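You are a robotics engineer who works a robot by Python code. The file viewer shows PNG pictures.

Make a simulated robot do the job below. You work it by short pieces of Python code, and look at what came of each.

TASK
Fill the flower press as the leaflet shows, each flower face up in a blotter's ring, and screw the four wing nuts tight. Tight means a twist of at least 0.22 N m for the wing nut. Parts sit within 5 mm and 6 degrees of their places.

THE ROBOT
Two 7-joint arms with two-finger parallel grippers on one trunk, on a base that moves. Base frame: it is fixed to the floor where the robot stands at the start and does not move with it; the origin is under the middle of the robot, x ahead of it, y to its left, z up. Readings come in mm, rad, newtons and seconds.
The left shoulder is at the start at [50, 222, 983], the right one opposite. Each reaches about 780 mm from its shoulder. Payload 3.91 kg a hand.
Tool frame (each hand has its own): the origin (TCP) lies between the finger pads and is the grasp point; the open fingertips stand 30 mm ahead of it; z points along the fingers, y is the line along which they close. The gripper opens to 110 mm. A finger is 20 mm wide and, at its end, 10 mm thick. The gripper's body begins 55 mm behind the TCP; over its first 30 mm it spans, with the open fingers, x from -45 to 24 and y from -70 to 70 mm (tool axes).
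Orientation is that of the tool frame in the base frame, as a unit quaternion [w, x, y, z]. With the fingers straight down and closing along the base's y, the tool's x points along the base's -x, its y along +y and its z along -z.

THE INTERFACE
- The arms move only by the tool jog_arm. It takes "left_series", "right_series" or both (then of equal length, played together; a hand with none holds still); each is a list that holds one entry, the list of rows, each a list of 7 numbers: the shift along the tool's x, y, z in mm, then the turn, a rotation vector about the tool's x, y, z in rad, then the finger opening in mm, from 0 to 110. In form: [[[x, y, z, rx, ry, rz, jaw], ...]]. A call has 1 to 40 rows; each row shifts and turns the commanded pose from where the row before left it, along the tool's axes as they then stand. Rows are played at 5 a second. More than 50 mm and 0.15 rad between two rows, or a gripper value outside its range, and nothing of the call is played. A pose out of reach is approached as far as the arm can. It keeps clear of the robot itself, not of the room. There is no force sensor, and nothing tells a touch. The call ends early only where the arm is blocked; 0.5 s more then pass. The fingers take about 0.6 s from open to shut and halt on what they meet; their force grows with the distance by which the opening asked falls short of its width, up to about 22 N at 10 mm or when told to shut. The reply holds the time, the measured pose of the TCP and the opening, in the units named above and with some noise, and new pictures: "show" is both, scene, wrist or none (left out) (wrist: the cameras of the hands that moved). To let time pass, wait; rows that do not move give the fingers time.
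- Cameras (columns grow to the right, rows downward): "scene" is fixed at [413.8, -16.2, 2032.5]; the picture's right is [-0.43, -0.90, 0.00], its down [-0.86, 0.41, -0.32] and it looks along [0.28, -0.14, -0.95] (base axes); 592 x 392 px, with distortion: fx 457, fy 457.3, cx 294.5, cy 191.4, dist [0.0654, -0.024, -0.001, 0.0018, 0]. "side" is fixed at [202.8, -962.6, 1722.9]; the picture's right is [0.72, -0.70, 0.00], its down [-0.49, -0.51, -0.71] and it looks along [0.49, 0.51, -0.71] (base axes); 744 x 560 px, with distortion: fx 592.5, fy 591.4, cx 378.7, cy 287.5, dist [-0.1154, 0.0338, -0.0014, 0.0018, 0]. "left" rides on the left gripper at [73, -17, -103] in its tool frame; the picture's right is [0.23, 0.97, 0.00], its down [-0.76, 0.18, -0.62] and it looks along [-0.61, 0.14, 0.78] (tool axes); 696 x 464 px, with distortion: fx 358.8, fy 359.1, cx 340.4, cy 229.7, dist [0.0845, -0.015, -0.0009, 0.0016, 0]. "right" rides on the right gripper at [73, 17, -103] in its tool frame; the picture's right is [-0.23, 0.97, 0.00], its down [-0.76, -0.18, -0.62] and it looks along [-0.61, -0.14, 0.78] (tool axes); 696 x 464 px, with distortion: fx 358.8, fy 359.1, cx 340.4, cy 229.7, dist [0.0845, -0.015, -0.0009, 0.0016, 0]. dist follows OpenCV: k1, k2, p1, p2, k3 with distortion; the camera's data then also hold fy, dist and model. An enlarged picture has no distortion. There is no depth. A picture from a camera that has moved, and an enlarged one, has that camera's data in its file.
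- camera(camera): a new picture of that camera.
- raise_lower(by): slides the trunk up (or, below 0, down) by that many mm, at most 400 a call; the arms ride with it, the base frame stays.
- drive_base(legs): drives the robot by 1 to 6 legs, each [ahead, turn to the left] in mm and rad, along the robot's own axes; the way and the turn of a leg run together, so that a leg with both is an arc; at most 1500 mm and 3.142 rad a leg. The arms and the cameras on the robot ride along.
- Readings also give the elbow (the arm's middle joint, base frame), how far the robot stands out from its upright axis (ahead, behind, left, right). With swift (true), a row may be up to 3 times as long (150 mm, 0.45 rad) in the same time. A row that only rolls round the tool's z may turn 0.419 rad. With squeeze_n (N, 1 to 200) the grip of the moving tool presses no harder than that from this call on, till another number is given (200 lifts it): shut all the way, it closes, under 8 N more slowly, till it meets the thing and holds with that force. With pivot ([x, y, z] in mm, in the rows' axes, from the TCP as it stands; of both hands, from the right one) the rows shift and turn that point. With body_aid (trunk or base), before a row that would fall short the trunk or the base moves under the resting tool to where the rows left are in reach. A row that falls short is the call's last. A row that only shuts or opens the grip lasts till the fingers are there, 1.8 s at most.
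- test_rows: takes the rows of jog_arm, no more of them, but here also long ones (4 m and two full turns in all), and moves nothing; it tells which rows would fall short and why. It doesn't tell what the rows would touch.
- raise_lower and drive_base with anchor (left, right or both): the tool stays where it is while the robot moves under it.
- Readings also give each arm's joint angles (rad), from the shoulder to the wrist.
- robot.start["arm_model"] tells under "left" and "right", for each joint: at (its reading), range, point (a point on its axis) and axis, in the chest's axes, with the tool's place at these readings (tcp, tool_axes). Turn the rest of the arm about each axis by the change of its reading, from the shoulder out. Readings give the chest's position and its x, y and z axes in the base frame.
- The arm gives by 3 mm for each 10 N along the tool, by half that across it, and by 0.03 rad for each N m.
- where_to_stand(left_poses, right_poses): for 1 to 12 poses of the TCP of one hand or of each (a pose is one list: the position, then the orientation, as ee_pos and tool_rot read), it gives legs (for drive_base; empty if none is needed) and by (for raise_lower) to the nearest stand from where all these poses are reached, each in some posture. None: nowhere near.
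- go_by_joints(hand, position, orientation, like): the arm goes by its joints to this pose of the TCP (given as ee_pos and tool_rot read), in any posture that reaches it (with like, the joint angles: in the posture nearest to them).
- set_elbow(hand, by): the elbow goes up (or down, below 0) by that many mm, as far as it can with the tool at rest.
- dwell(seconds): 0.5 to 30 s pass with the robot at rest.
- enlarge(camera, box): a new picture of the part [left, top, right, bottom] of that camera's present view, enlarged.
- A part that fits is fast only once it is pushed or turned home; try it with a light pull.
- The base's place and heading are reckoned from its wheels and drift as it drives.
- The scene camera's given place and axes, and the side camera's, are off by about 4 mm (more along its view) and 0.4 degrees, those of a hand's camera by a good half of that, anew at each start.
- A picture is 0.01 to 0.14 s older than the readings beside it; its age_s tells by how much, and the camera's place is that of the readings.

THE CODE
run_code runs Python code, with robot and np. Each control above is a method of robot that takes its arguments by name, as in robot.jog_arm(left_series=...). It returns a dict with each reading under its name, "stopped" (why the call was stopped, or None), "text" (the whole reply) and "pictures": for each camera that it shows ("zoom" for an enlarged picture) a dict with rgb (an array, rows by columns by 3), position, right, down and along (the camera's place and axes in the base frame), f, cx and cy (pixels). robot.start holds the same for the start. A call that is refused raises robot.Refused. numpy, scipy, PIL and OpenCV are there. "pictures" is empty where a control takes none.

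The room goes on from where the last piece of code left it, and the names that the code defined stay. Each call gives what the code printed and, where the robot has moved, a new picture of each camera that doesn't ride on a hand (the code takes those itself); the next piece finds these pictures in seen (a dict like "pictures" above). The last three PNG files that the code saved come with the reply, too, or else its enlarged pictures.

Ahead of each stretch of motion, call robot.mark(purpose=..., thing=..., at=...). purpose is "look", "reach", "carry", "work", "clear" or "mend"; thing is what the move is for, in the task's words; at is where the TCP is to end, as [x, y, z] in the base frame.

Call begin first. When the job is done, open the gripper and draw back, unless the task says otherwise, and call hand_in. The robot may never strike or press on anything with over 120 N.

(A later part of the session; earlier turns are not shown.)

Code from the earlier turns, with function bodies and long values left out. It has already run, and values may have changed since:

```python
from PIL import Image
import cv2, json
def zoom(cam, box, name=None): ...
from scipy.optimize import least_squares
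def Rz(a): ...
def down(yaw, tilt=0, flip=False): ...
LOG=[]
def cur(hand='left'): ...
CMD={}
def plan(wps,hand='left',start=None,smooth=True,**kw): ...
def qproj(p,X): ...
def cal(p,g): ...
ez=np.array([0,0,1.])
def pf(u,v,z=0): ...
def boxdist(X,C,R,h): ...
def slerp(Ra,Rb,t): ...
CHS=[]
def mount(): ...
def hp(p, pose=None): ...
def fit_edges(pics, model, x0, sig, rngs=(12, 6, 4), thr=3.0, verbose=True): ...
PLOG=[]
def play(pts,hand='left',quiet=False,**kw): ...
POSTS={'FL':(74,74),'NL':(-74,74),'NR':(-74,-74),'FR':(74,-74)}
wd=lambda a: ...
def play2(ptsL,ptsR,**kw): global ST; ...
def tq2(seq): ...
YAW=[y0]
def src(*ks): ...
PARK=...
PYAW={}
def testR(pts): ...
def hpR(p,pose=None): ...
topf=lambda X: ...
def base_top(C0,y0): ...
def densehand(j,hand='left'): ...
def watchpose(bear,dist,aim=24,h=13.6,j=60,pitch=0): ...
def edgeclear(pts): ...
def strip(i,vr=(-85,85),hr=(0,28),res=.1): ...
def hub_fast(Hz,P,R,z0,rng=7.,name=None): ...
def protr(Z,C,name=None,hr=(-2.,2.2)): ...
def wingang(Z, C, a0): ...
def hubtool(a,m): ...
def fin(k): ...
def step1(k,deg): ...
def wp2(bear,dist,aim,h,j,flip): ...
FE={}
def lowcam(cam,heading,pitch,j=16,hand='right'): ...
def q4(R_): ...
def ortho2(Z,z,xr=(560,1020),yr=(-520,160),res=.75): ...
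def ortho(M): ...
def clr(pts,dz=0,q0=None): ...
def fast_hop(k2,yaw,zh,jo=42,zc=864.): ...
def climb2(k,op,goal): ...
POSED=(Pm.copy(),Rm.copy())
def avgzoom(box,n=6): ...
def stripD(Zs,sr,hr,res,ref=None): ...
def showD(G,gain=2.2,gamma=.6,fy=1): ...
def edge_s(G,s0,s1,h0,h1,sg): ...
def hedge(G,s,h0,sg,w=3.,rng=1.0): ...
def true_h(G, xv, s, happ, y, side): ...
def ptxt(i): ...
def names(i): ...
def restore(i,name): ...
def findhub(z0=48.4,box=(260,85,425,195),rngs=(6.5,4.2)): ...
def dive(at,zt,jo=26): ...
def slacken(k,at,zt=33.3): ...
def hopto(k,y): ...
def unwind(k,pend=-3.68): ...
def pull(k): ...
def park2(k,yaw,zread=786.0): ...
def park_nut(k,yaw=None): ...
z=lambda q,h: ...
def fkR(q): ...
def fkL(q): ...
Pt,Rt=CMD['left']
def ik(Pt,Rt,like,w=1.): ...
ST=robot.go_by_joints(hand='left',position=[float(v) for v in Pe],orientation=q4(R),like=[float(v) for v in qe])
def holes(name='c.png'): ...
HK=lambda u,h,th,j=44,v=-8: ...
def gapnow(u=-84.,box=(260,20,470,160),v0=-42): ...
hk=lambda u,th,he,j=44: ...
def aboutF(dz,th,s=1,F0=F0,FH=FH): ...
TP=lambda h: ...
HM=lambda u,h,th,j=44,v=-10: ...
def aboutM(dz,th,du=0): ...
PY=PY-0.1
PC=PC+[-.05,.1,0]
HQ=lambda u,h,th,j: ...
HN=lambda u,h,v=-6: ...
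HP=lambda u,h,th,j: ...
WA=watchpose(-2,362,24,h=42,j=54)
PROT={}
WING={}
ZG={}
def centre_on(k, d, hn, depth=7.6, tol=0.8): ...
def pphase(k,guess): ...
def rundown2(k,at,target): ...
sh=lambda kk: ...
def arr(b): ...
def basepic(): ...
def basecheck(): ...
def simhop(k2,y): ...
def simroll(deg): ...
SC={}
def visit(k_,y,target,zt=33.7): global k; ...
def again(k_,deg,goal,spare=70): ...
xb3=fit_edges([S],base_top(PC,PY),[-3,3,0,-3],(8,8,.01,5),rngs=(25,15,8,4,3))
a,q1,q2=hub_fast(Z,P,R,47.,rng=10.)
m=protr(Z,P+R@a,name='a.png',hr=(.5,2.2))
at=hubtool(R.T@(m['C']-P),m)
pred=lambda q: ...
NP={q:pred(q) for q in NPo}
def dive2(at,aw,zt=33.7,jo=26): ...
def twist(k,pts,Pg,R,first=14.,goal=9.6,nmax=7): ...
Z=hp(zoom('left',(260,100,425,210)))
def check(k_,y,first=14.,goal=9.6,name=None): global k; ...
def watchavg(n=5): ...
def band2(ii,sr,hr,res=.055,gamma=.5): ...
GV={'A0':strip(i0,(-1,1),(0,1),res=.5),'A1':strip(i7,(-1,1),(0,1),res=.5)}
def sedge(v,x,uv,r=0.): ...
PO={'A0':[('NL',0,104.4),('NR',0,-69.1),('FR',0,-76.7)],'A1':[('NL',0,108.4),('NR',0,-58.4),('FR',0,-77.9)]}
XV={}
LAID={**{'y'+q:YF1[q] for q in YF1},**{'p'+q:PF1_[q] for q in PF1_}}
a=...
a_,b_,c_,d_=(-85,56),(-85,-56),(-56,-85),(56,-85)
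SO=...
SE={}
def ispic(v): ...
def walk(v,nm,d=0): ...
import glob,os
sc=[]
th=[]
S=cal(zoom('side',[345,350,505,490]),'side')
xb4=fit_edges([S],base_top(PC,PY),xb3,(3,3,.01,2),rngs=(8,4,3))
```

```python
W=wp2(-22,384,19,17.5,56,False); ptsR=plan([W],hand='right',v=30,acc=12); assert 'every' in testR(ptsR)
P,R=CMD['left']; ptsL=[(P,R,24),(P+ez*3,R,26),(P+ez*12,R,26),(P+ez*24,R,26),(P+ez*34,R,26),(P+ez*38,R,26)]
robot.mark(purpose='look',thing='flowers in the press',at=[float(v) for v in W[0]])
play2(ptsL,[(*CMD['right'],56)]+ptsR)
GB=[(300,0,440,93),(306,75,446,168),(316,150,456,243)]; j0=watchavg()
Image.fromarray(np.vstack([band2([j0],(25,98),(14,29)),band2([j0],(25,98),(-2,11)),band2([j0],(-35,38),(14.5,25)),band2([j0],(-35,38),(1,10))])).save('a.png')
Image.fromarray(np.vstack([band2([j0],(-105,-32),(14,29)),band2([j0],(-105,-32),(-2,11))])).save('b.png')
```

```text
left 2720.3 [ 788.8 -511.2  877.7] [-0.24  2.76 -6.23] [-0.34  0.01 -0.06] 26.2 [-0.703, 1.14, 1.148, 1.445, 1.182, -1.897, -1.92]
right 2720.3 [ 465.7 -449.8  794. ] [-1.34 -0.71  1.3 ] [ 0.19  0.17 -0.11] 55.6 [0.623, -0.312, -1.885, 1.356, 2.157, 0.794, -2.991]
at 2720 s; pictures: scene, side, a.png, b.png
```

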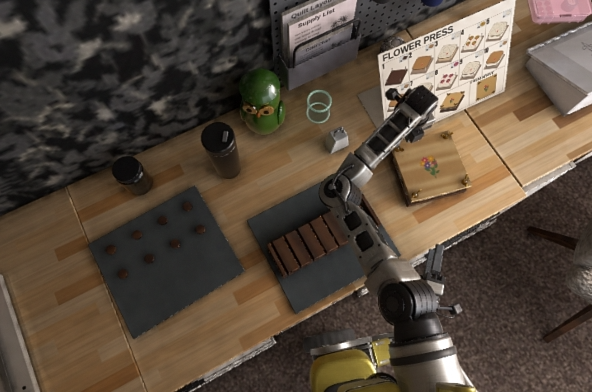

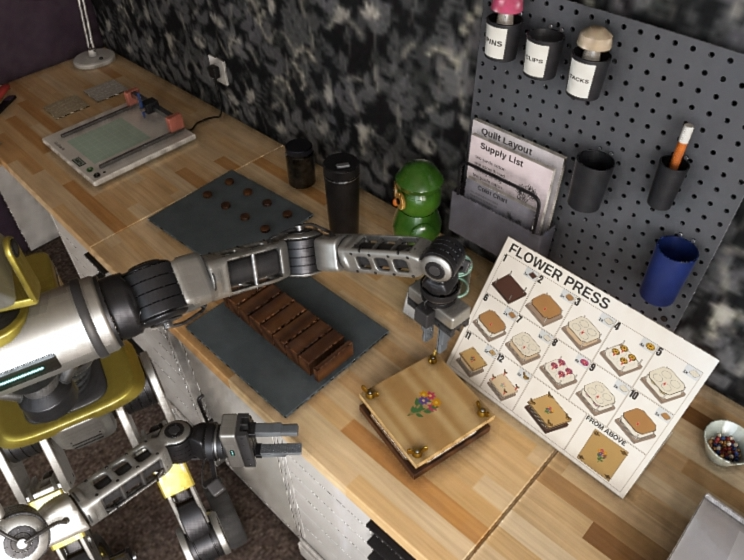

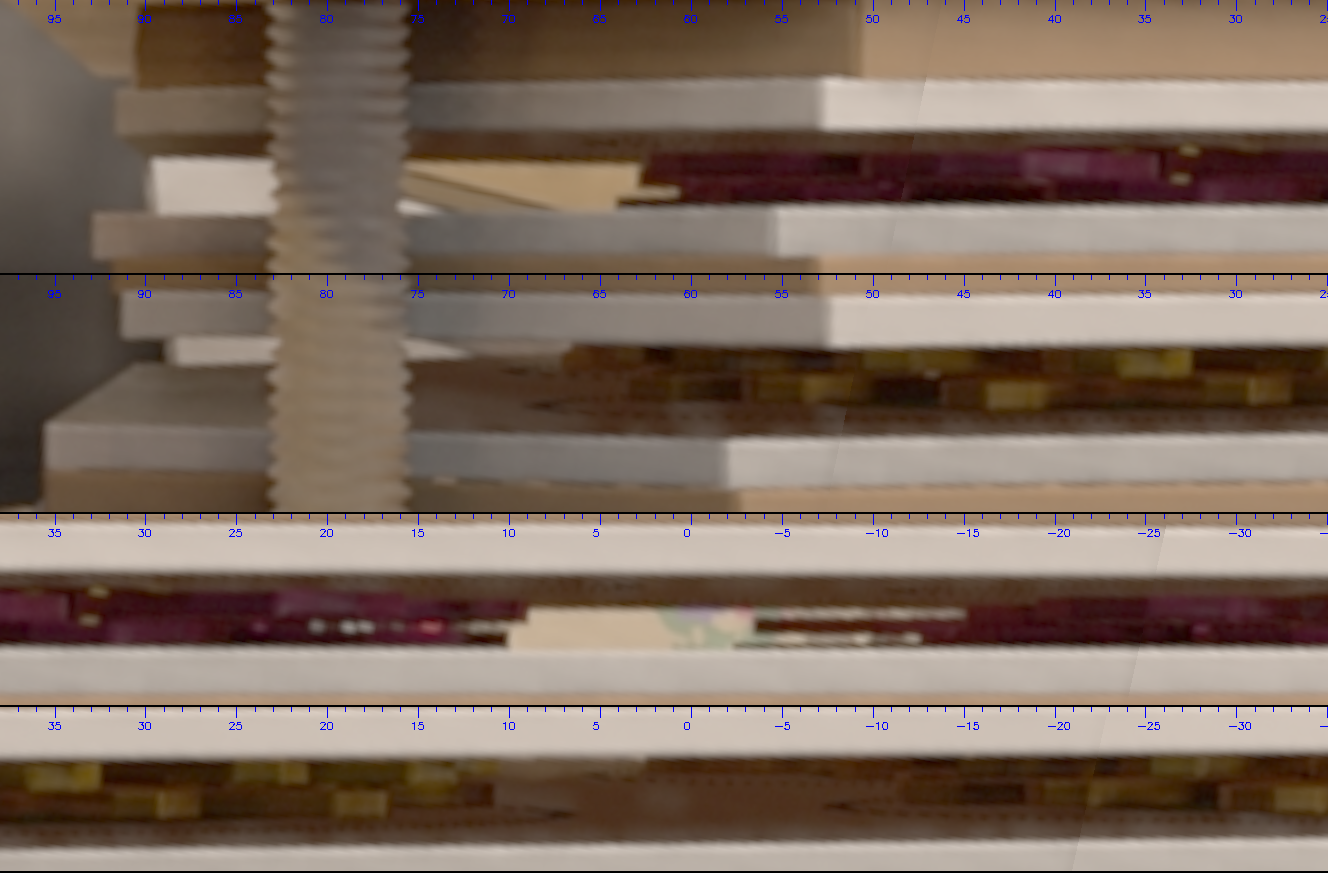

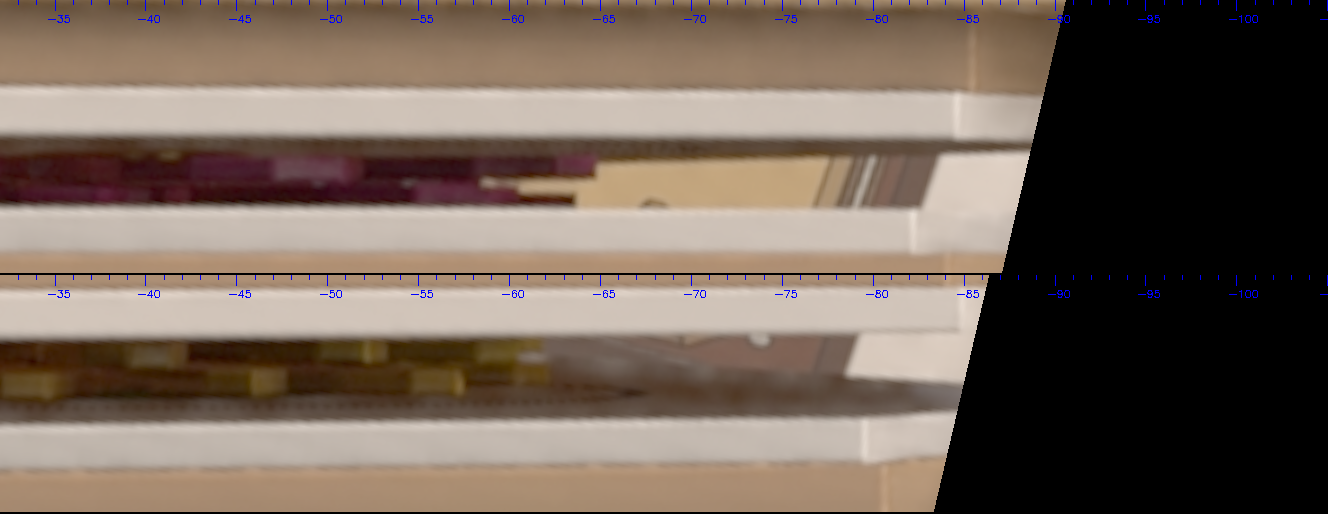

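```python
GV['B']=strip(j0,(-1,1),(0,1),res=.5); e_=(-56,85); f_=(56,85)
SOB={'low card':[(a_,57.2),(b_,-80.6)],'low blotter':[(a_,58.0),(e_,95.4),(b_,-79.5)],'mid blotter 1':[(a_,52.4),(e_,91.3),(b_,-84.8)],'mid card':[(a_,53.0),(e_,91.8),(b_,-84.0)],'mid blotter 2':[(a_,55.2),(e_,92.9),(b_,-82.2)],'top blotter':[(a_,52.8),(e_,91.6),(b_,-84.6)],'top card':[(a_,50.7),(e_,90.5),(b_,-85.4)]}
SN=list(SO); rot=lambda y,c:Rz(y[2])[:2,:2]@np.array(c,float)+y[:2]
def resid(z):
    xa,xb_=z[:3],z[3:6]; r=[(sedge('A1',xa,POSTS[q])-o_)/.15 for q,_,o_ in PO['A1']]+[(sedge('B',xb_,POSTS['NL'])-79.45)/.15]+list((xb_-xa)/[2,4,.6])
    for n_,q in enumerate(SN):
        y=z[6+3*n_:9+3*n_]; r+=[(sedge('A1',xa,rot(y,c[0]))-c[2])/.2 for c in SO[q]]+[(sedge('B',xb_,rot(y,c[0]))-c[1])/.2 for c in SOB[q]]
    return np.array(r)
s=least_squares(resid,np.r_[XV['A1'],XV['A1'],np.zeros(21)]); z=s.x; XV['A1'],XV['B']=z[:3],z[3:6]; print(z[:6].round(2),'rms',np.sqrt(np.mean(s.fun**2)).round(2),s.fun.round(1))
for n_,q in enumerate(SN): SE[q]=z[6+3*n_:9+3*n_]; print(q,SE[q].round(2))
FO={'yNL':[('A1',1,75.7),('A1',-1,25.7),('B',1,63.3),('B',-1,10.8)],'yNR':[('A1',1,6.7),('A1',-1,-45.8),('B',1,-11.7),('B',-1,-62.2)],'yFL':[('B',1,67.0)],'yFR':[('B',1,2.5)],
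    'pNL':[('A1',1,75.4),('A1',-1,26.0),('B',-1,9.0)],'pNR':[('A1',1,2.7),('A1',-1,-48.3),('B',-1,-64.7)],'pFL':[('B',1,64.1)],'pFR':[('A1',-1,-63.0),('B',1,-2.4)]}
def fitflowers(FO,su=3.):
    for q,ob_ in FO.items():
        c0=np.sign(POSTS[q[1:]])*35.; r0=22.9 if q[0]=='y' else 22.6
        s=least_squares(lambda y:np.r_[[(sedge(v,XV[v],c0+y[:2],sg*(r0+y[2]))-o_)/.4 for v,sg,o_ in ob_],y[2]/.3,(c0+y[:2]-LAID[q])/su],np.zeros(3)); cov=np.linalg.inv(s.jac.T@s.jac); FE[q]=s.x[:2]
        ring=rot(SE['low blotter' if q[0]=='y' else 'mid blotter 2'],c0)
        print(q,'laid',(LAID[q]-c0).round(1),'now',s.x[:2].round(1),'=',np.linalg.norm(s.x[:2]).round(1),'sd',np.sqrt(np.diag(cov))[:2].round(1),'from ring',(c0+s.x[:2]-ring).round(1),'=',np.linalg.norm(c0+s.x[:2]-ring).round(1),'R',round(r0+s.x[2],1),'res',(s.fun[:-3]*.4).round(1))
fitflowers(FO,5.)
for q in('NL','NR'):
    c0=np.sign(POSTS[q])*35.; print('ring',q,[round(sedge('B',XV['B'],rot(SE['low blotter'],c0),sg*27.54),1) for sg in(1,-1)])
```

```text
[ 4.05  4.82 -4.28  2.97  4.41 -4.04] rms 0.41 [-0.3  0.8  0.2 -0.7 -0.5 -0.1  0.4  0.2 -0.7 -0.1  0.8 -0.3 -0.1 -0.1 -0.2  0.   0.2  0.3 -0.2 -0.1 -0.1  0.5 -0.1 -0.3 -0.1  0.   0.4 -0.8 -0.3  0.4  0.3 -0.1  0.4 -1.   0.8 -0.3  0.3 -0.2  0.
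 -0.   0.   0.6 -0.2 -0.7  0.   0.3  0.5 -0.7  0.4 -0.3  0.2 -0.2  0.2]
low card [-0.28  1.61 -0.14]
low blotter [ 1.8   0.97 -0.8 ]
mid blotter 1 [-0.71 -1.26  0.42]
mid card [-0.24 -0.87  0.34]
mid blotter 2 [ 1.22 -1.15 -0.82]
top blotter [-0.78 -0.99  0.44]
top card [-0.31 -0.95  1.4 ]
yNL laid [1.4 0.7] now [0.8 1.1] = 1.4 sd [0.7 0.2] from ring [-1.5 -0.3] = 1.5 R 23.4 res [-0.3  0.4 -0.1  0. ]
yNR laid [1.2 1.7] now [0.4 2.1] = 2.1 sd [0.7 0.2] from ring [-0.9  0.6] = 1.1 R 23.4 res [-0.3  0.4 -0.1  0. ]
yFL laid [ 3.1 -0.5] now [3.2 1.8] = 3.6 sd [5.  0.6] from ring [0.9 1.3] = 1.6 R 22.9 res [-0.]
yFR laid [ 1.8 -0.1] now [2.1 1.2] = 2.4 sd [4.9 1.2] from ring [0.8 0.7] = 1.0 R 22.9 res [-0.]
pNL laid [-1.2  1.5] now [-2.6 -0.4] = 2.6 sd [0.8 0.3] from ring [-4.3  0.2] = 4.3 R 22.9 res [-0.3  0.3 -0. ]
pNR laid [ 0.  -0.2] now [ 0.1 -1. ] = 1.0 sd [0.8 0.2] from ring [-0.6 -0.4] = 0.7 R 22.8 res [-0.2  0.2 -0. ]
pFL laid [ 1.9 -0.6] now [ 1.9 -0.9] = 2.1 sd [5.  0.6] from ring [0.1 0.8] = 0.8 R 22.6 res [0.]
pFR laid [ 0.4 -1.6] now [ 2.6 -4.3] = 5.0 sd [2.2 0.3] from ring [ 1.9 -2.7] = 3.3 R 22.6 res [ 0.1 -0. ]
ring NL [np.float64(68.3), np.float64(7.0)]
ring NR [np.float64(-7.9), np.float64(-66.9)]
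at 2720 s; pictures: none, as the robot has not moved
```

```python
print('last time camera by readings',(POSED[0]+POSED[1]@mount()[0]).round(1))
P,R=CMD['left']; P1=P+ez*130; print(P1,YAW,ST['left_joint angles'])
def pathD(c_,hd,pt,P,R):
    W=lowcam(c_,hd,pt,16,'left'); wps=[(P+(W[0]-P)*[f,f,0]+ez*(z-P[2]),slerp(R,W[1],g),j) for f,g,z,j in((.5,.5,965,22),(.96,.96,885,16))]+[W]; return W,plan(wps,v=34,acc=9)
sv=CMD['left']; CMD['left']=(P1,R)
try:
    for c_,hd,pt in [((775,-200,788),-100,16),((770,-200,788),-100,14),((775,-160,788),-100,14),((775,-160,788),-96,14),((772,-175,788),-96,12),((772,-175,788),-104,14),((780,-130,788),-100,14)]:
        W,pts=pathD(c_,hd,pt,P1,R); Zq=hp(dict(f=358.8,cx=340.4,cy=229.7,rgb=None),W[:2])
        print(c_,hd,pt,W[0].round(),len(pts),clr(pts,130),{k_:qproj(Zq,pf(a,b,12)[None])[0].round().astype(int).tolist() for k_,(a,b) in POSTS.items()})
finally: CMD['left']=sv
```

```text
last time camera by readings [ 775.4 -198.1  789.1]
[ 789.04 -513.96 1013.93] [-1.7740284381389717] [-0.703, 1.14, 1.148, 1.445, 1.182, -1.897, -1.92]
(775, -200, 788) -100 16 [ 771. -320.  830.] 18 ({'cake': 20, 'slate': 16, 'bell': 70, 'flask': 76, 'press': 149}, [-0.5, 0.25, 1.67, 1.06, 1.74, -1.66, -1.79], [523.0, -142.0, 952.0], 0.0) {'FL': [390, 70], 'NL': [203, 24], 'NR': [250, 44], 'FR': [375, 75]}
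(770, -200, 788) -100 14 [ 767. -318.  834.] 18 ({'cake': 22, 'slate': 16, 'bell': 73, 'flask': 78, 'press': 151}, [-0.49, 0.24, 1.68, 1.07, 1.77, -1.68, -1.79], [519.0, -141.0, 950.0], 0.0) {'FL': [400, 57], 'NL': [210, 9], 'NR': [256, 30], 'FR': [383, 61]}
(775, -160, 788) -100 14 [ 772. -278.  834.] 18 ({'cake': 22, 'slate': 16, 'bell': 91, 'flask': 61, 'press': 161}, [-0.57, 0.26, 1.7, 0.96, 1.82, -1.74, -1.86], [529.0, -124.0, 963.0], 0.0) {'FL': [393, 58], 'NL': [226, 16], 'NR': [263, 33], 'FR': [380, 62]}
(775, -160, 788) -96 14 [ 780. -278.  834.] 18 ({'cake': 22, 'slate': 16, 'bell': 82, 'flask': 64, 'press': 162}, [-0.54, 0.25, 1.76, 0.98, 1.78, -1.71, -1.83], [523.0, -130.0, 958.0], 0.0) {'FL': [366, 52], 'NL': [193, 8], 'NR': [233, 25], 'FR': [353, 55]}
(772, -175, 788) -96 12 [ 777. -291.  838.] 18 ({'cake': 24, 'slate': 16, 'bell': 81, 'flask': 68, 'press': 159}, [-0.51, 0.24, 1.76, 1.02, 1.79, -1.7, -1.81], [519.0, -136.0, 953.0], 0.0) {'FL': [373, 36], 'NL': [189, -12], 'NR': [233, 7], 'FR': [358, 40]}
(772, -175, 788) -104 14 [ 760. -293.  834.] 17 ({'cake': 22, 'slate': 16, 'bell': 93, 'flask': 65, 'press': 157}, [-0.57, 0.26, 1.65, 0.99, 1.84, -1.75, -1.86], [529.0, -125.0, 963.0], 0.0) {'FL': [424, 65], 'NL': [252, 22], 'NR': [291, 39], 'FR': [409, 68]}
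(780, -130, 788) -100 14 [ 777. -248.  834.] 18 ({'cake': 22, 'slate': 16, 'bell': 102, 'flask': 51, 'press': 166}, [-0.64, 0.29, 1.71, 0.84, 1.87, -1.78, -1.93], [541.0, -113.0, 977.0], 0.0) {'FL': [387, 59], 'NL': [234, 20], 'NR': [267, 35], 'FR': [376, 62]}
at 2720 s; pictures: none, as the robot has not moved
```

```python
W=lowcam((772,-175,789),-100,15,16,'left')
robot.mark(purpose='look',thing='flowers in the press',at=[float(v) for v in W[0]])
ST=robot.raise_lower(by=130); assert not ST['stopped']
for h_ in('left','right'): CMD[h_]=(CMD[h_][0]+ez*130,CMD[h_][1]); print(h_,(cur(h_)[0]-CMD[h_][0]).round(1))
P,R=CMD['left']; W,pts=pathD((772,-175,789),-100,15,P,R); s=tq2(pts); c_=clr(pts); print(s,c_); assert 'every' in s and min(c_[0].values())>14
play(pts); Pm,Rm=cur(); print('camera by readings',(Pm+Rm@mount()[0]).round(1))
POSED=(Pm.copy(),Rm.copy())
ZDs=[avgzoom(b) for b in((292,15,408,92),(205,0,321,77))]
GD=stripD(ZDs,(-15,118),(-5,32),.1); GD2=stripD(ZDs,(-125,8),(-5,32),.1); Image.fromarray(np.vstack([showD(GD),showD(GD2)])).save('a.png'); print(topf(GD['o']))
```

```text
left [-0.2  1.8 -6. ]
right [-0.7 -0.4  0.2]
every row is in reach ({'cake': 22, 'slate': 17, 'bell': 89, 'flask': 69, 'press': 158}, [-0.54, 0.25, 1.7, 1.02, 1.79, -1.71, -1.82], [522.0, -131.0, 958.0], 0.0)
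t=2726.6 P [ 768.1 -293.2  828.5] dP [-0.38  0.65 -4.55] dR [-0.05  0.14 -0.23] jaw 16.1 q [-0.56  0.24  1.65  1.    1.83 -1.69 -1.85] elb [ 524. -122.  961.] chest z 1199.7
camera by readings [ 772.  -174.4  784.3]
[ 36.18 411.09  26.13]
at 2727 s; pictures: scene, side, a.png
```

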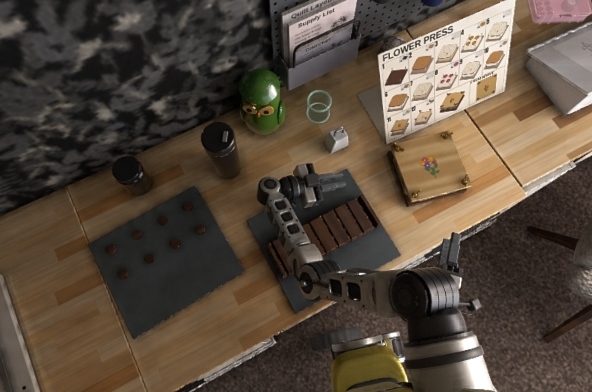

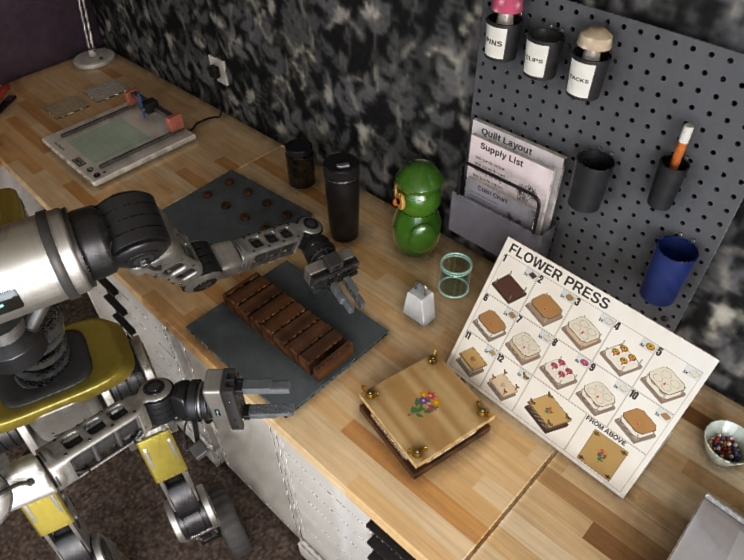

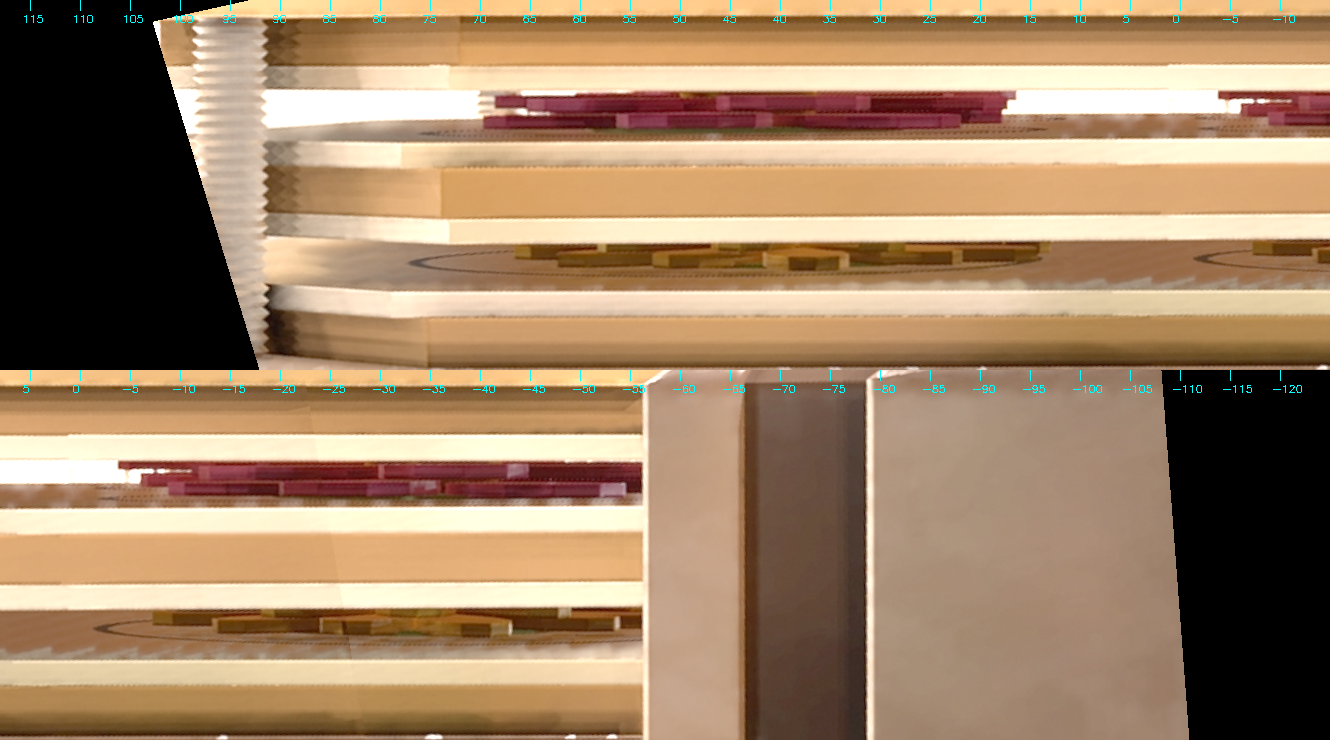

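```python
def bandD(sr,hr,res=.05,gain=1.3,gamma=.6,fy=1.5):
    G=stripD(ZDs,sr,hr,res); im=np.clip(255*np.clip(G['im']*gain/255.,0,1)**gamma,0,255).astype(np.uint8); im=np.ascontiguousarray(cv2.resize(im,None,fx=1,fy=fy))
    for s in range(int(np.ceil(sr[0])),int(sr[1])):
        c=int(round((G['s'][0]-s)/res)); cv2.line(im,(c,0),(c,10 if s%5==0 else 4),(0,0,255),1)
        if s%5==0: cv2.putText(im,str(s),(c-8,22),0,.35,(0,0,255),1)
    return im
Image.fromarray(np.vstack([bandD((36,103),(15.5,28)),bandD((36,103),(-2,10)),bandD((-25,42),(16.5,25)),bandD((-25,42),(2,10))])).save('a.png')
Image.fromarray(robot.camera(camera='left')['pictures']['left']['rgb']).save('b.png')
```

```text
at 2727 s; pictures: a.png, b.png
```

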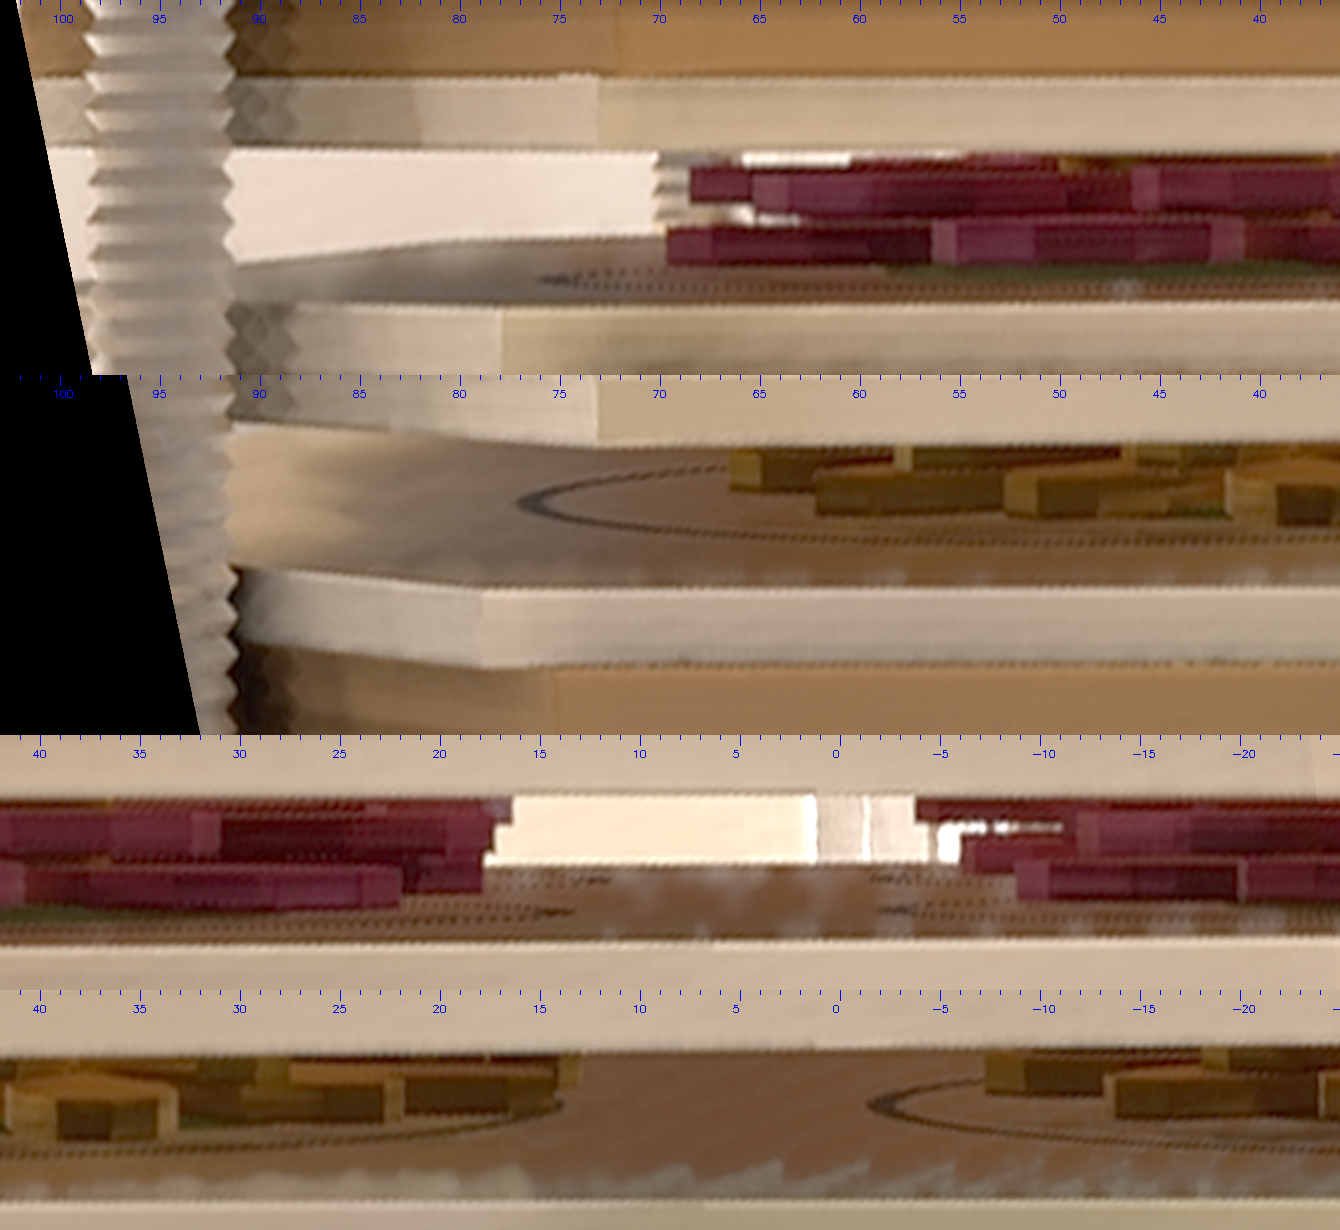

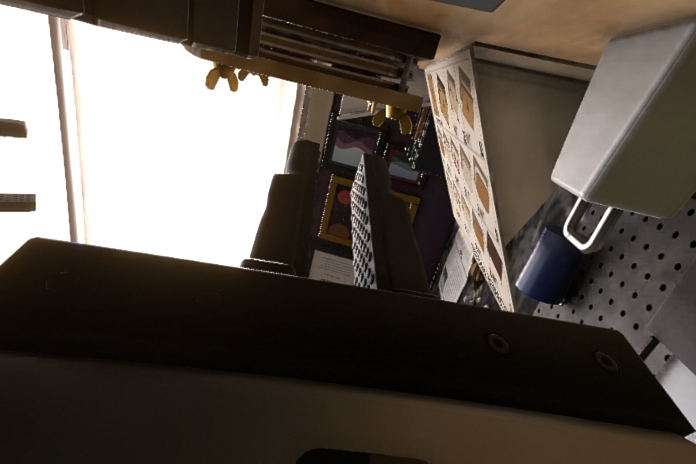

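```python
print(ST['time_s'])
GV['D']=stripD(ZDs,(-1,1),(0,1),.5)
SOD={'top card':72.1,'top blotter':73.1,'mid blotter 2':77.9,'mid blotter 1':73.1,'mid card':73.9,'low blotter':78.9,'low card':75.3}
def ringD(x,sh_,q,sg): return sedge('D',x,rot(SE[sh_],np.sign(POSTS[q])*35.),sg*27.54)
def resD(x):
    r=[(sedge('D',x,POSTS['FL'])-95.0)/.15,(sedge('D',x,POSTS['FR'],2.9)-70.3)/.2]+[(sedge('D',x,rot(SE[q],(56,85)))-o_)/.6 for q,o_ in SOD.items()]
    r+=[(ringD(x,*a)-o_)/.5 for a,o_ in((('low blotter','FL',1),76.35),(('low blotter','NL',1),-2.15),(('mid blotter 2','FL',1),75.3),(('mid blotter 2','FL',-1),14.0),(('mid blotter 2','NL',1),-2.7),(('mid blotter 2','FR',-1),12.2),(('mid blotter 2','NR',1),-2.2))]
    return np.r_[r,(x-XV['A1'])/[6,6,1.5]]
s=least_squares(resD,XV['A1']); XV['D']=s.x; print(s.x.round(2),s.fun.round(1))
FO['yFL']=[('B',1,67.0),('D',1,66.5),('D',-1,13.0)]; FO['yNL']=FO['yNL'][:4]+[('D',1,-7.3)]; FO['pFL']=[('B',1,64.1),('D',1,69.7),('D',-1,17.3)]
FO['pFR']=FO['pFR'][:2]+[('D',-1,16.4)]; FO['pNL']=FO['pNL'][:3]+[('D',1,-8.9)]; FO['pNR']=FO['pNR'][:3]+[('D',1,-3.8)]
fitflowers(FO,6.)
print({q:(FE[q]+np.sign(POSTS[q[1:]])*35-LAID[q]).round(1).tolist() for q in FE})
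```

```text
2726.6
[ 4.33  3.6  -4.14] [ 0.4  0.2 -0.2 -0.1 -0.3  0.   0.  -0.1 -0.2 -0.7  0.3 -0.6  0.   0.3 -0.7  0.3  0.  -0.2  0.1]
yNL laid [1.4 0.7] now [1.4 1.2] = 1.8 sd [0.3 0.2] from ring [-0.9 -0.3] = 0.9 R 23.5 res [-0.5  0.2  0.1  0.2 -0.2]
yNR laid [1.2 1.7] now [0.4 2.1] = 2.1 sd [0.7 0.2] from ring [-0.9  0.6] = 1.1 R 23.4 res [-0.3  0.4 -0.1  0. ]
yFL laid [ 3.1 -0.5] now [-2.8  1.5] = 3.2 sd [0.3 0.5] from ring [-5.   1.1] = 5.1 R 23.5 res [ 0.1 -0.5  0.5]
yFR laid [ 1.8 -0.1] now [2.1 1.2] = 2.4 sd [5.9 1.3] from ring [0.8 0.7] = 1.0 R 22.9 res [-0.]
pNL laid [-1.2  1.5] now [-0.2  0.2] = 0.3 sd [0.3 0.2] from ring [-2.   0.8] = 2.1 R 23.3 res [-0.4 -0.4  0.7 -0.5]
pNR laid [ 0.  -0.2] now [ 2.6 -0.8] = 2.7 sd [0.4 0.2] from ring [ 1.9 -0.1] = 1.9 R 23.2 res [-0.3 -0.5  0.8 -0.5]
pFL laid [ 1.9 -0.6] now [ 0.9 -1.3] = 1.6 sd [0.3 0.5] from ring [-0.9  0.3] = 0.9 R 23.2 res [ 0.1 -0.5  0.5]
pFR laid [ 0.4 -1.6] now [ 1.  -4.2] = 4.4 sd [0.4 0.3] from ring [ 0.3 -2.6] = 2.6 R 22.8 res [ 0.2 -0.2  0.1]
{'yFL': [-5.8, 2.1], 'yNL': [-0.1, 0.5], 'yNR': [-0.8, 0.3], 'yFR': [0.3, 1.3], 'pNL': [1.0, -1.3], 'pNR': [2.6, -0.6], 'pFL': [-1.0, -0.7], 'pFR': [0.7, -2.7]}
at 2727 s; pictures: none, as the robot has not moved
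```

```python
import re
CREEP4={q:(FE[q]+np.sign(POSTS[q[1:]])*35-LAID[q]) for q in FE}; FE4=dict(FE); SE4=dict(SE); LAID4=dict(LAID)
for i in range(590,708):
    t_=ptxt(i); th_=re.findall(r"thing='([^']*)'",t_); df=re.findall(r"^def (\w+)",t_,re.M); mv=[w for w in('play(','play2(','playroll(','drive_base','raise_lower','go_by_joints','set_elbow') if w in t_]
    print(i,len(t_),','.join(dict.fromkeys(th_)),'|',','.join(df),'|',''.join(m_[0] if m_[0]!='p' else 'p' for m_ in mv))
```

```text
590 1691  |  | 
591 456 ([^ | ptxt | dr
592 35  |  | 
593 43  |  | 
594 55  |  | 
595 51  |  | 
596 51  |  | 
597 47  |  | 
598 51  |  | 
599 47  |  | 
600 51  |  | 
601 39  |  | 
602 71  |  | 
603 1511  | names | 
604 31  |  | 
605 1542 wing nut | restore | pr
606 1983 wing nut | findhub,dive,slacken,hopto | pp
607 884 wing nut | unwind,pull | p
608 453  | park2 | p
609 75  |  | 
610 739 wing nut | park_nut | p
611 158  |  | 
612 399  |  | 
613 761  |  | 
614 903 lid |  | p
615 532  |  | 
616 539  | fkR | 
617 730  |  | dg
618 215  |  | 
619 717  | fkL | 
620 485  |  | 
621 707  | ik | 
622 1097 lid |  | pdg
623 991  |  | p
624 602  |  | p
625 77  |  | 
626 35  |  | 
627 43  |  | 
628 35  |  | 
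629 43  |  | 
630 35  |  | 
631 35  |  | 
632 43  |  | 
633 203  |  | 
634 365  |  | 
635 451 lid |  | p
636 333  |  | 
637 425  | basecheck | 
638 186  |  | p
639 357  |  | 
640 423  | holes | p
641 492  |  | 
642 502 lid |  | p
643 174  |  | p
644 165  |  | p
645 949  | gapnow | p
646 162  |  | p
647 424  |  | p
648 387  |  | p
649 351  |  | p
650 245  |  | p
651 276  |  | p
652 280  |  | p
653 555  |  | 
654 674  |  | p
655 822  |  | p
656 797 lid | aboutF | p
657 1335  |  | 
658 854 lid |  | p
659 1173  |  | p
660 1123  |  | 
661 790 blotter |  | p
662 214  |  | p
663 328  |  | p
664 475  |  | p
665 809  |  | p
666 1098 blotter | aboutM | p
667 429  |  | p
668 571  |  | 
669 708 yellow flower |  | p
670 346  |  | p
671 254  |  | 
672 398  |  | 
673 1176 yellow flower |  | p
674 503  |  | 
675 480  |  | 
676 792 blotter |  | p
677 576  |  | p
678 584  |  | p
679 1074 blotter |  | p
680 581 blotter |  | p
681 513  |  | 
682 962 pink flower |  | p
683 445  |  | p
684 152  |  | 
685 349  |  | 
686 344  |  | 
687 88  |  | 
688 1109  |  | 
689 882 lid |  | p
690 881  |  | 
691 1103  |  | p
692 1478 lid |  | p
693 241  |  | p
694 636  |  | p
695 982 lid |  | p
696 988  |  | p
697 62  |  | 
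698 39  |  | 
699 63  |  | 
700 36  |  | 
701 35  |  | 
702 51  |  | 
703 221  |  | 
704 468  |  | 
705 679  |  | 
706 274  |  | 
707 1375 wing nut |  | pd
at 2727 s; pictures: none, as the robot has not moved
```

```python
t_=open('printed.txt').read(); print(len(t_)); print(t_[:300])
for n in ('park2','park_nut','unwind','pull','slacken'): print(n, n in globals())
print([(round(r[2]['time_s'],1),np.round(r[0][-1][0]).astype(int).tolist(),r[2]['left_opening']) for r in PLOG if 1988<r[2]['time_s']<2200])
```

```text
0

park2 True
park_nut True
unwind True
pull True
slacken True
[(1988.1, [764, -662, 844], 10.2), (1990.2, [764, -662, 862], 26.3), (1996.0, [771, -322, 828], 16.2), (1999.2, [780, -515, 993], 41.7), (2006.0, [780, -515, 844], 2.7), (2009.7, [618, -645, 858], 42.2), (2013.4, [617, -645, 846], 2.7), (2017.7, [633, -499, 857], 42.5), (2022.3, [633, -499, 845], 2.6), (2025.7, [764, -662, 860], 41.4), (2029.9, [765, -660, 846], 2.5), (2038.4, [765, -660, 847], 2.5), (2046.9, [765, -660, 848], 2.5), (2055.2, [765, -660, 849], 2.5), (2063.6, [765, -660, 850], 2.5), (2068.6, [765, -660, 850], 2.5), (2069.5, [765, -660, 853], 2.5), (2072.4, [735, -450, 795], 2.5), (2073.1, [735, -450, 789], 2.5), (2076.6, [617, -645, 863], 41.6), (2080.3, [618, -644, 844], 2.5), (2088.3, [618, -644, 845], 2.5), (2096.5, [618, -644, 846], 2.5), (2104.5, [618, -644, 847], 2.5), (2112.8, [618, -644, 848], 2.5), (2113.5, [618, -644, 851], 2.5), (2116.4, [641, -435, 795], 2.5), (2117.3, [641, -435, 788], 2.5), (2120.5, [633, -499, 862], 42.0), (2124.3, [632, -496, 842], 2.4), (2132.4, [632, -496, 843], 2.4), (2140.7, [632, -496, 844], 2.4), (2149.1, [632, -496, 845], 2.4), (2154.0, [632, -496, 846], 2.4), (2154.7, [632, -496, 849], 2.4), (2156.8, [688, -443, 795], 2.4), (2157.7, [688, -443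, 786], 2.4), (2160.7, [779, -513, 860], 41.5), (2164.5, [779, -510, 840], 2.4), (2172.8, [779, -510, 841], 2.4), (2180.9, [779, -510, 842], 2.4), (2189.1, [779, -510, 843], 2.4), (2193.9, [779, -510, 844], 2.4), (2194.5, [779, -510, 847], 2.4), (2196.3, [782, -455, 795], 2.4), (2197.3, [782, -455, 785], 2.4)]
at 2727 s; pictures: none, as the robot has not moved
```

```python
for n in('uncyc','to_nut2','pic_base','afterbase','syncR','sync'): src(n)
print(PARK,PYAW,NP,ZG,WING,PROT)
QWA=[r['right_joint angles'] for h,p_,r in LOG if 2600<r['time_s']<2650][-1]; print('right at WA',QWA,WA[0],ST['right_joint angles'])
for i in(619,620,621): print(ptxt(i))
```

```text
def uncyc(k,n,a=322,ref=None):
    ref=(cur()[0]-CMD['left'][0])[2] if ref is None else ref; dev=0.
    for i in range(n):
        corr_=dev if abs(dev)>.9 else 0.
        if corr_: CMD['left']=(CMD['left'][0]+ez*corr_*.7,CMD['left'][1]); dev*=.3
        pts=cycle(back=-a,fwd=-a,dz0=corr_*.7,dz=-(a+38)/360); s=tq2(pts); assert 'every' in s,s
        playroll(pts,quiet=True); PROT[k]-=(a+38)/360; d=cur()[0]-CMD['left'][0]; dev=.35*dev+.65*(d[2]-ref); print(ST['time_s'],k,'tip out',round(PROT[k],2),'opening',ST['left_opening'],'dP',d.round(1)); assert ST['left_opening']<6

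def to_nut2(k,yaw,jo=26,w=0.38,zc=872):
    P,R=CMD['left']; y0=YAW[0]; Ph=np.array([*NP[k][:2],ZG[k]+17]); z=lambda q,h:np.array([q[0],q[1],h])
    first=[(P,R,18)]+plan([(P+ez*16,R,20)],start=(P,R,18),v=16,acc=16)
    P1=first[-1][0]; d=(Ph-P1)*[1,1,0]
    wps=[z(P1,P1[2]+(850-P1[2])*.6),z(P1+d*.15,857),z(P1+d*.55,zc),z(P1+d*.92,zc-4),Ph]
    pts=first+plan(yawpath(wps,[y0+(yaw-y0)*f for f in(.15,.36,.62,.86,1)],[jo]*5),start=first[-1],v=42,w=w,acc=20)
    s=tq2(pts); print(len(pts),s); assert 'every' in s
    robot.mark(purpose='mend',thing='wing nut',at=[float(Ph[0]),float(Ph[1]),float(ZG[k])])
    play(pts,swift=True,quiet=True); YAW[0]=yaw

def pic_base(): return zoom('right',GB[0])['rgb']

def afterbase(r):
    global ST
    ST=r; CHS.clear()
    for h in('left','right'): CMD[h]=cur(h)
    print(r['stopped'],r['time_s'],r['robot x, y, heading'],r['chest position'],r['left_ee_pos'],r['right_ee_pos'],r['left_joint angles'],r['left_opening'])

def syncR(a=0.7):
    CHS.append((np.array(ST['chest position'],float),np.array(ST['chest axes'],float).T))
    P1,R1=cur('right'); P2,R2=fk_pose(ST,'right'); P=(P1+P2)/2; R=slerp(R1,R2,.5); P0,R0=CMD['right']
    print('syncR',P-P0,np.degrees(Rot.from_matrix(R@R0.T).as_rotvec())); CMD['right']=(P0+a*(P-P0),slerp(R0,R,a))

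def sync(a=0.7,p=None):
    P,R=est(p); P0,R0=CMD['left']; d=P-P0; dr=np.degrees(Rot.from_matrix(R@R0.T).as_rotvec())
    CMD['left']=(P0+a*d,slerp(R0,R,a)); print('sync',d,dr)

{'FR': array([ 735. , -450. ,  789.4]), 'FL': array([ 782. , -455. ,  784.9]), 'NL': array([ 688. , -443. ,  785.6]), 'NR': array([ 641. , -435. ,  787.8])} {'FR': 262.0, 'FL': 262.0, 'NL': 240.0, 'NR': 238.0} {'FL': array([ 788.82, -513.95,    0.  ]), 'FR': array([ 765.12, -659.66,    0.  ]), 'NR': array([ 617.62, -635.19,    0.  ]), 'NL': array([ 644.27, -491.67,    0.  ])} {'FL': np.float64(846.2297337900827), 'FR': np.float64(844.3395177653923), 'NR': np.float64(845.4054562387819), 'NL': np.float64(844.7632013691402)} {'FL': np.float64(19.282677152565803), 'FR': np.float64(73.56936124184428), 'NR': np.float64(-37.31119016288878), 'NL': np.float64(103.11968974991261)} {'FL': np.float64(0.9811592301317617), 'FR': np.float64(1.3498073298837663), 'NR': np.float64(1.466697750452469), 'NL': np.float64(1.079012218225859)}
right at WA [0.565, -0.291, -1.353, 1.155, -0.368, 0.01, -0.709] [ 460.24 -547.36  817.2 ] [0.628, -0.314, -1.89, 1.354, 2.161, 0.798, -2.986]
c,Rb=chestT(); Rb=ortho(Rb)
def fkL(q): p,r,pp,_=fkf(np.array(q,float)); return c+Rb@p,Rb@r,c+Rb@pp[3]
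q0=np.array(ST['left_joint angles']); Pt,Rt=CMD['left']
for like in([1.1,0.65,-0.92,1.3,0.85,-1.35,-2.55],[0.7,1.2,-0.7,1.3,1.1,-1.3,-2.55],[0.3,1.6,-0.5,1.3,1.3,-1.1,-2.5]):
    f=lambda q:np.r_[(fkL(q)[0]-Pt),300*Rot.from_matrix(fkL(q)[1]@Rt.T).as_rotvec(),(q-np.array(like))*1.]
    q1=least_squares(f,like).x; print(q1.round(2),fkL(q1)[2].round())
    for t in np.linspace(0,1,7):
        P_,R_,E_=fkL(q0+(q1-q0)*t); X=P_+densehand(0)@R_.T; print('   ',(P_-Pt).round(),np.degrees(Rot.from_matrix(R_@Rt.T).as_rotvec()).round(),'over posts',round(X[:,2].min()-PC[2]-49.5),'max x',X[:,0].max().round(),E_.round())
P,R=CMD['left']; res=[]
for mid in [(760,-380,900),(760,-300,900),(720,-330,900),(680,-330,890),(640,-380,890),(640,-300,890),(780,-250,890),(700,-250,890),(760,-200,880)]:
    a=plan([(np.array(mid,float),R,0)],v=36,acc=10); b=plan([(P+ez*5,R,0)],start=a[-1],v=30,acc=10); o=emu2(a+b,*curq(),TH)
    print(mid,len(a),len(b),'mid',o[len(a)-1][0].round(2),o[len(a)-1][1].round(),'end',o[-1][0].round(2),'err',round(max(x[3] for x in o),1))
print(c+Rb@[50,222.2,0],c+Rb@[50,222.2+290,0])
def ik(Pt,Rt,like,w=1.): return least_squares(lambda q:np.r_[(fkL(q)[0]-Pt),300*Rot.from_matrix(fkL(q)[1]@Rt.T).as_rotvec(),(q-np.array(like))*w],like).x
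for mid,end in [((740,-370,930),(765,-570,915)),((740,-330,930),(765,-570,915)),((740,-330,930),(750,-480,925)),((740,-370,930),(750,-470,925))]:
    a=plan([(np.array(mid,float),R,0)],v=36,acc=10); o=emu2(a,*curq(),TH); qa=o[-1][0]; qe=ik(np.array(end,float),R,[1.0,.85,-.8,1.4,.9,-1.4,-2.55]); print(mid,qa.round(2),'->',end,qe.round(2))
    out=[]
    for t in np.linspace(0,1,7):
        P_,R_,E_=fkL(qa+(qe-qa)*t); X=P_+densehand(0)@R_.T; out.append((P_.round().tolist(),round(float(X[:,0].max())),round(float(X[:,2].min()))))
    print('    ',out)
at 2727 s; pictures: none, as the robot has not moved
```

```python
PC5,PY5=PC.copy(),PY; PC=PC+np.array([xb4[0],xb4[1],0]); PY=PY+xb4[3]; pu=wd(PY); pv=wd(PY+90); xb=np.zeros(4); SC.clear(); print(PC,PY)
WING.update(NL=-71.5,FR=77.,NR=-34.,FL=23.); PROT.update(NL=1.065,FR=1.34,NR=1.46,FL=0.97)
P,R=CMD['left']; Rn=down(-71.5,0,True); Ph=np.array([*NP['NL'][:2],ZG['NL']+21+130])
wps=[(P+ez*45+(Ph-P)*[.02,.04,0],slerp(R,Rn,.03),20),(P+(Ph-P)*[.35,.45,.8],slerp(R,Rn,.45),32),(Ph,Rn,42)]
pts=plan(wps,v=36,acc=10,w=.3); s=tq2(pts); c_=clr(pts); print(len(pts),s,c_); assert 'every' in s and min(c_[0].values())>14
WA=watchpose(-4,366,24,h=42,j=52); print(WA[0])
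robot.mark(purpose='mend',thing='wing nut',at=[float(v) for v in Ph-ez*151])
play(pts,swift=True); YAW[0]=-71.5
Pt=WA[0]+ez*130; ST=robot.go_by_joints(hand='right',position=[float(v) for v in Pt],orientation=q4(WA[1]),like=[float(v) for v in QWA]); print(ST['stopped'],ST['time_s'],ST['right_joint angles'],cur('right')[0]-Pt); assert not ST['stopped'] and abs(ST['right_joint angles'][4])<1.3
CMD['right']=(Pt,WA[1]); print(edgeclear([WA]))
ST=robot.raise_lower(by=-130); CHS.clear()
for h_ in('left','right'): CMD[h_]=(CMD[h_][0]-ez*130,CMD[h_][1]); print(h_,(cur(h_)[0]-CMD[h_][0]).round(1))
print(ST['left_joint angles'],ST['chest position']); k='NL'
P,R=CMD['left']; Z=hp(zoom('left',(260,70,425,180))); a,q1,q2=hub_fast(Z,P,R,54.,rng=8.); m=protr(Z,P+R@a,name='a.png',hr=(.2,2.2)); at=hubtool(R.T@(m['C']-P),m); print(at.round(1),q1,m['h'],m['e'],wingang(Z,m['C'],-71.5))
```

```text
[ 700.59 -576.99  758.2 ] -10.075842585125091
13 every row is in reach ({'cake': 32, 'slate': 27, 'bell': 90, 'flask': 65, 'press': 158}, [-0.89, 1.03, 1.13, 2.04, 1.34, -1.86, -2.62], [680.0, -216.0, 1107.0], 0.0)
[ 460.7  -535.36  817.2 ]
t=2729.8 P [ 642.8 -491.1  990.5] dP [-1.47  0.57 -5.26] dR [-0.16 -0.03  0.05] jaw 42.0 q [-0.96  1.04  1.16  2.05  1.36 -1.81 -2.6 ] elb [ 685. -213. 1114.] chest z 1198.0
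Traceback (most recent call last):
  File "code771", line 9, in <module>
    Pt=WA[0]+ez*130; ST=robot.go_by_joints(hand='right',position=[float(v) for v in Pt],orientation=q4(WA[1]),like=[float(v) for v in QWA]); print(ST['stopped'],ST['time_s'],ST['right_joint angles'],cur('right')[0]-Pt); assert not ST['stopped'] and abs(ST['right_joint angles'][4])<1.3
                        ~~~~~~~~~~~~~~~~~~^^^^^^^^^^^^^^^^^^^^^^^^^^^^^^^^^^^^^^^^^^^^^^^^^^^^^^^^^^^^^^^^^^^^^^^^^^^^^^^^^^^^^^^^^^^^^^^^^
Refused: it found no way there; nothing moved
at 2730 s; pictures: scene, side
```

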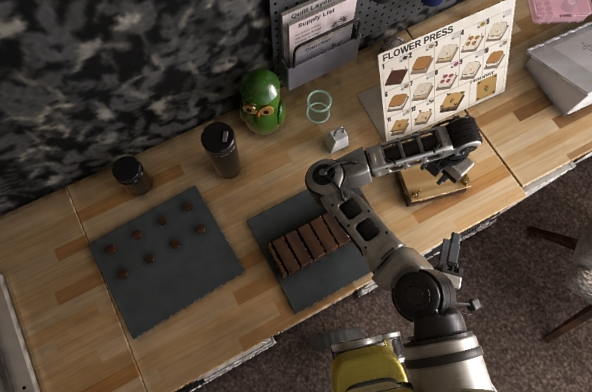

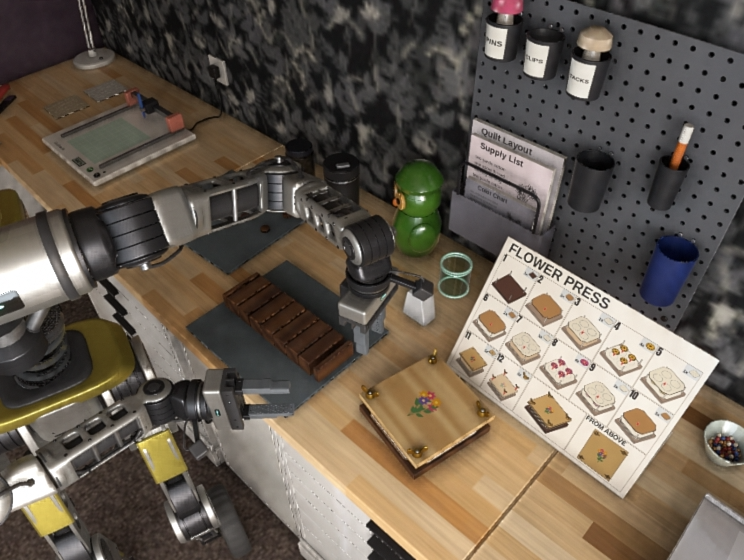

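```python
ST=robot.raise_lower(by=-130); CHS.clear()
for h_ in('left','right'): CMD[h_]=(CMD[h_][0]-ez*130,CMD[h_][1]); print(h_,(cur(h_)[0]-CMD[h_][0]).round(1))
print(ST['left_joint angles'],ST['chest position']); k='NL'
P,R=CMD['left']; Z=hp(zoom('left',(260,70,425,180))); a,q1,q2=hub_fast(Z,P,R,53.,rng=8.); m=protr(Z,P+R@a,name='a.png',hr=(.2,2.2)); at=hubtool(R.T@(m['C']-P),m); aw=wingang(Z,m['C'],-71.5); print(at.round(1),q1,m['h'],m['e'],aw)
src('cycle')
```

```text
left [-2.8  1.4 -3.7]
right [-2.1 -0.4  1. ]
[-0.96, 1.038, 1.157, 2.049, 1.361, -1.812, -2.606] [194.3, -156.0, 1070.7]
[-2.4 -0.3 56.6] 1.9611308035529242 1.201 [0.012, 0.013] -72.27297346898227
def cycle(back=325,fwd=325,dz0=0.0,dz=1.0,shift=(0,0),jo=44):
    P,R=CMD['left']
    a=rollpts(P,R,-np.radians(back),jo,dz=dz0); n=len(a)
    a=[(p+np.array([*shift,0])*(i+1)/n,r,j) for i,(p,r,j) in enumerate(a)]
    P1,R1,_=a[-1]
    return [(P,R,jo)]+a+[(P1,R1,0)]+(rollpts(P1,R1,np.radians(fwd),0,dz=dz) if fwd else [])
at 2732 s; pictures: scene, side, a.png
```

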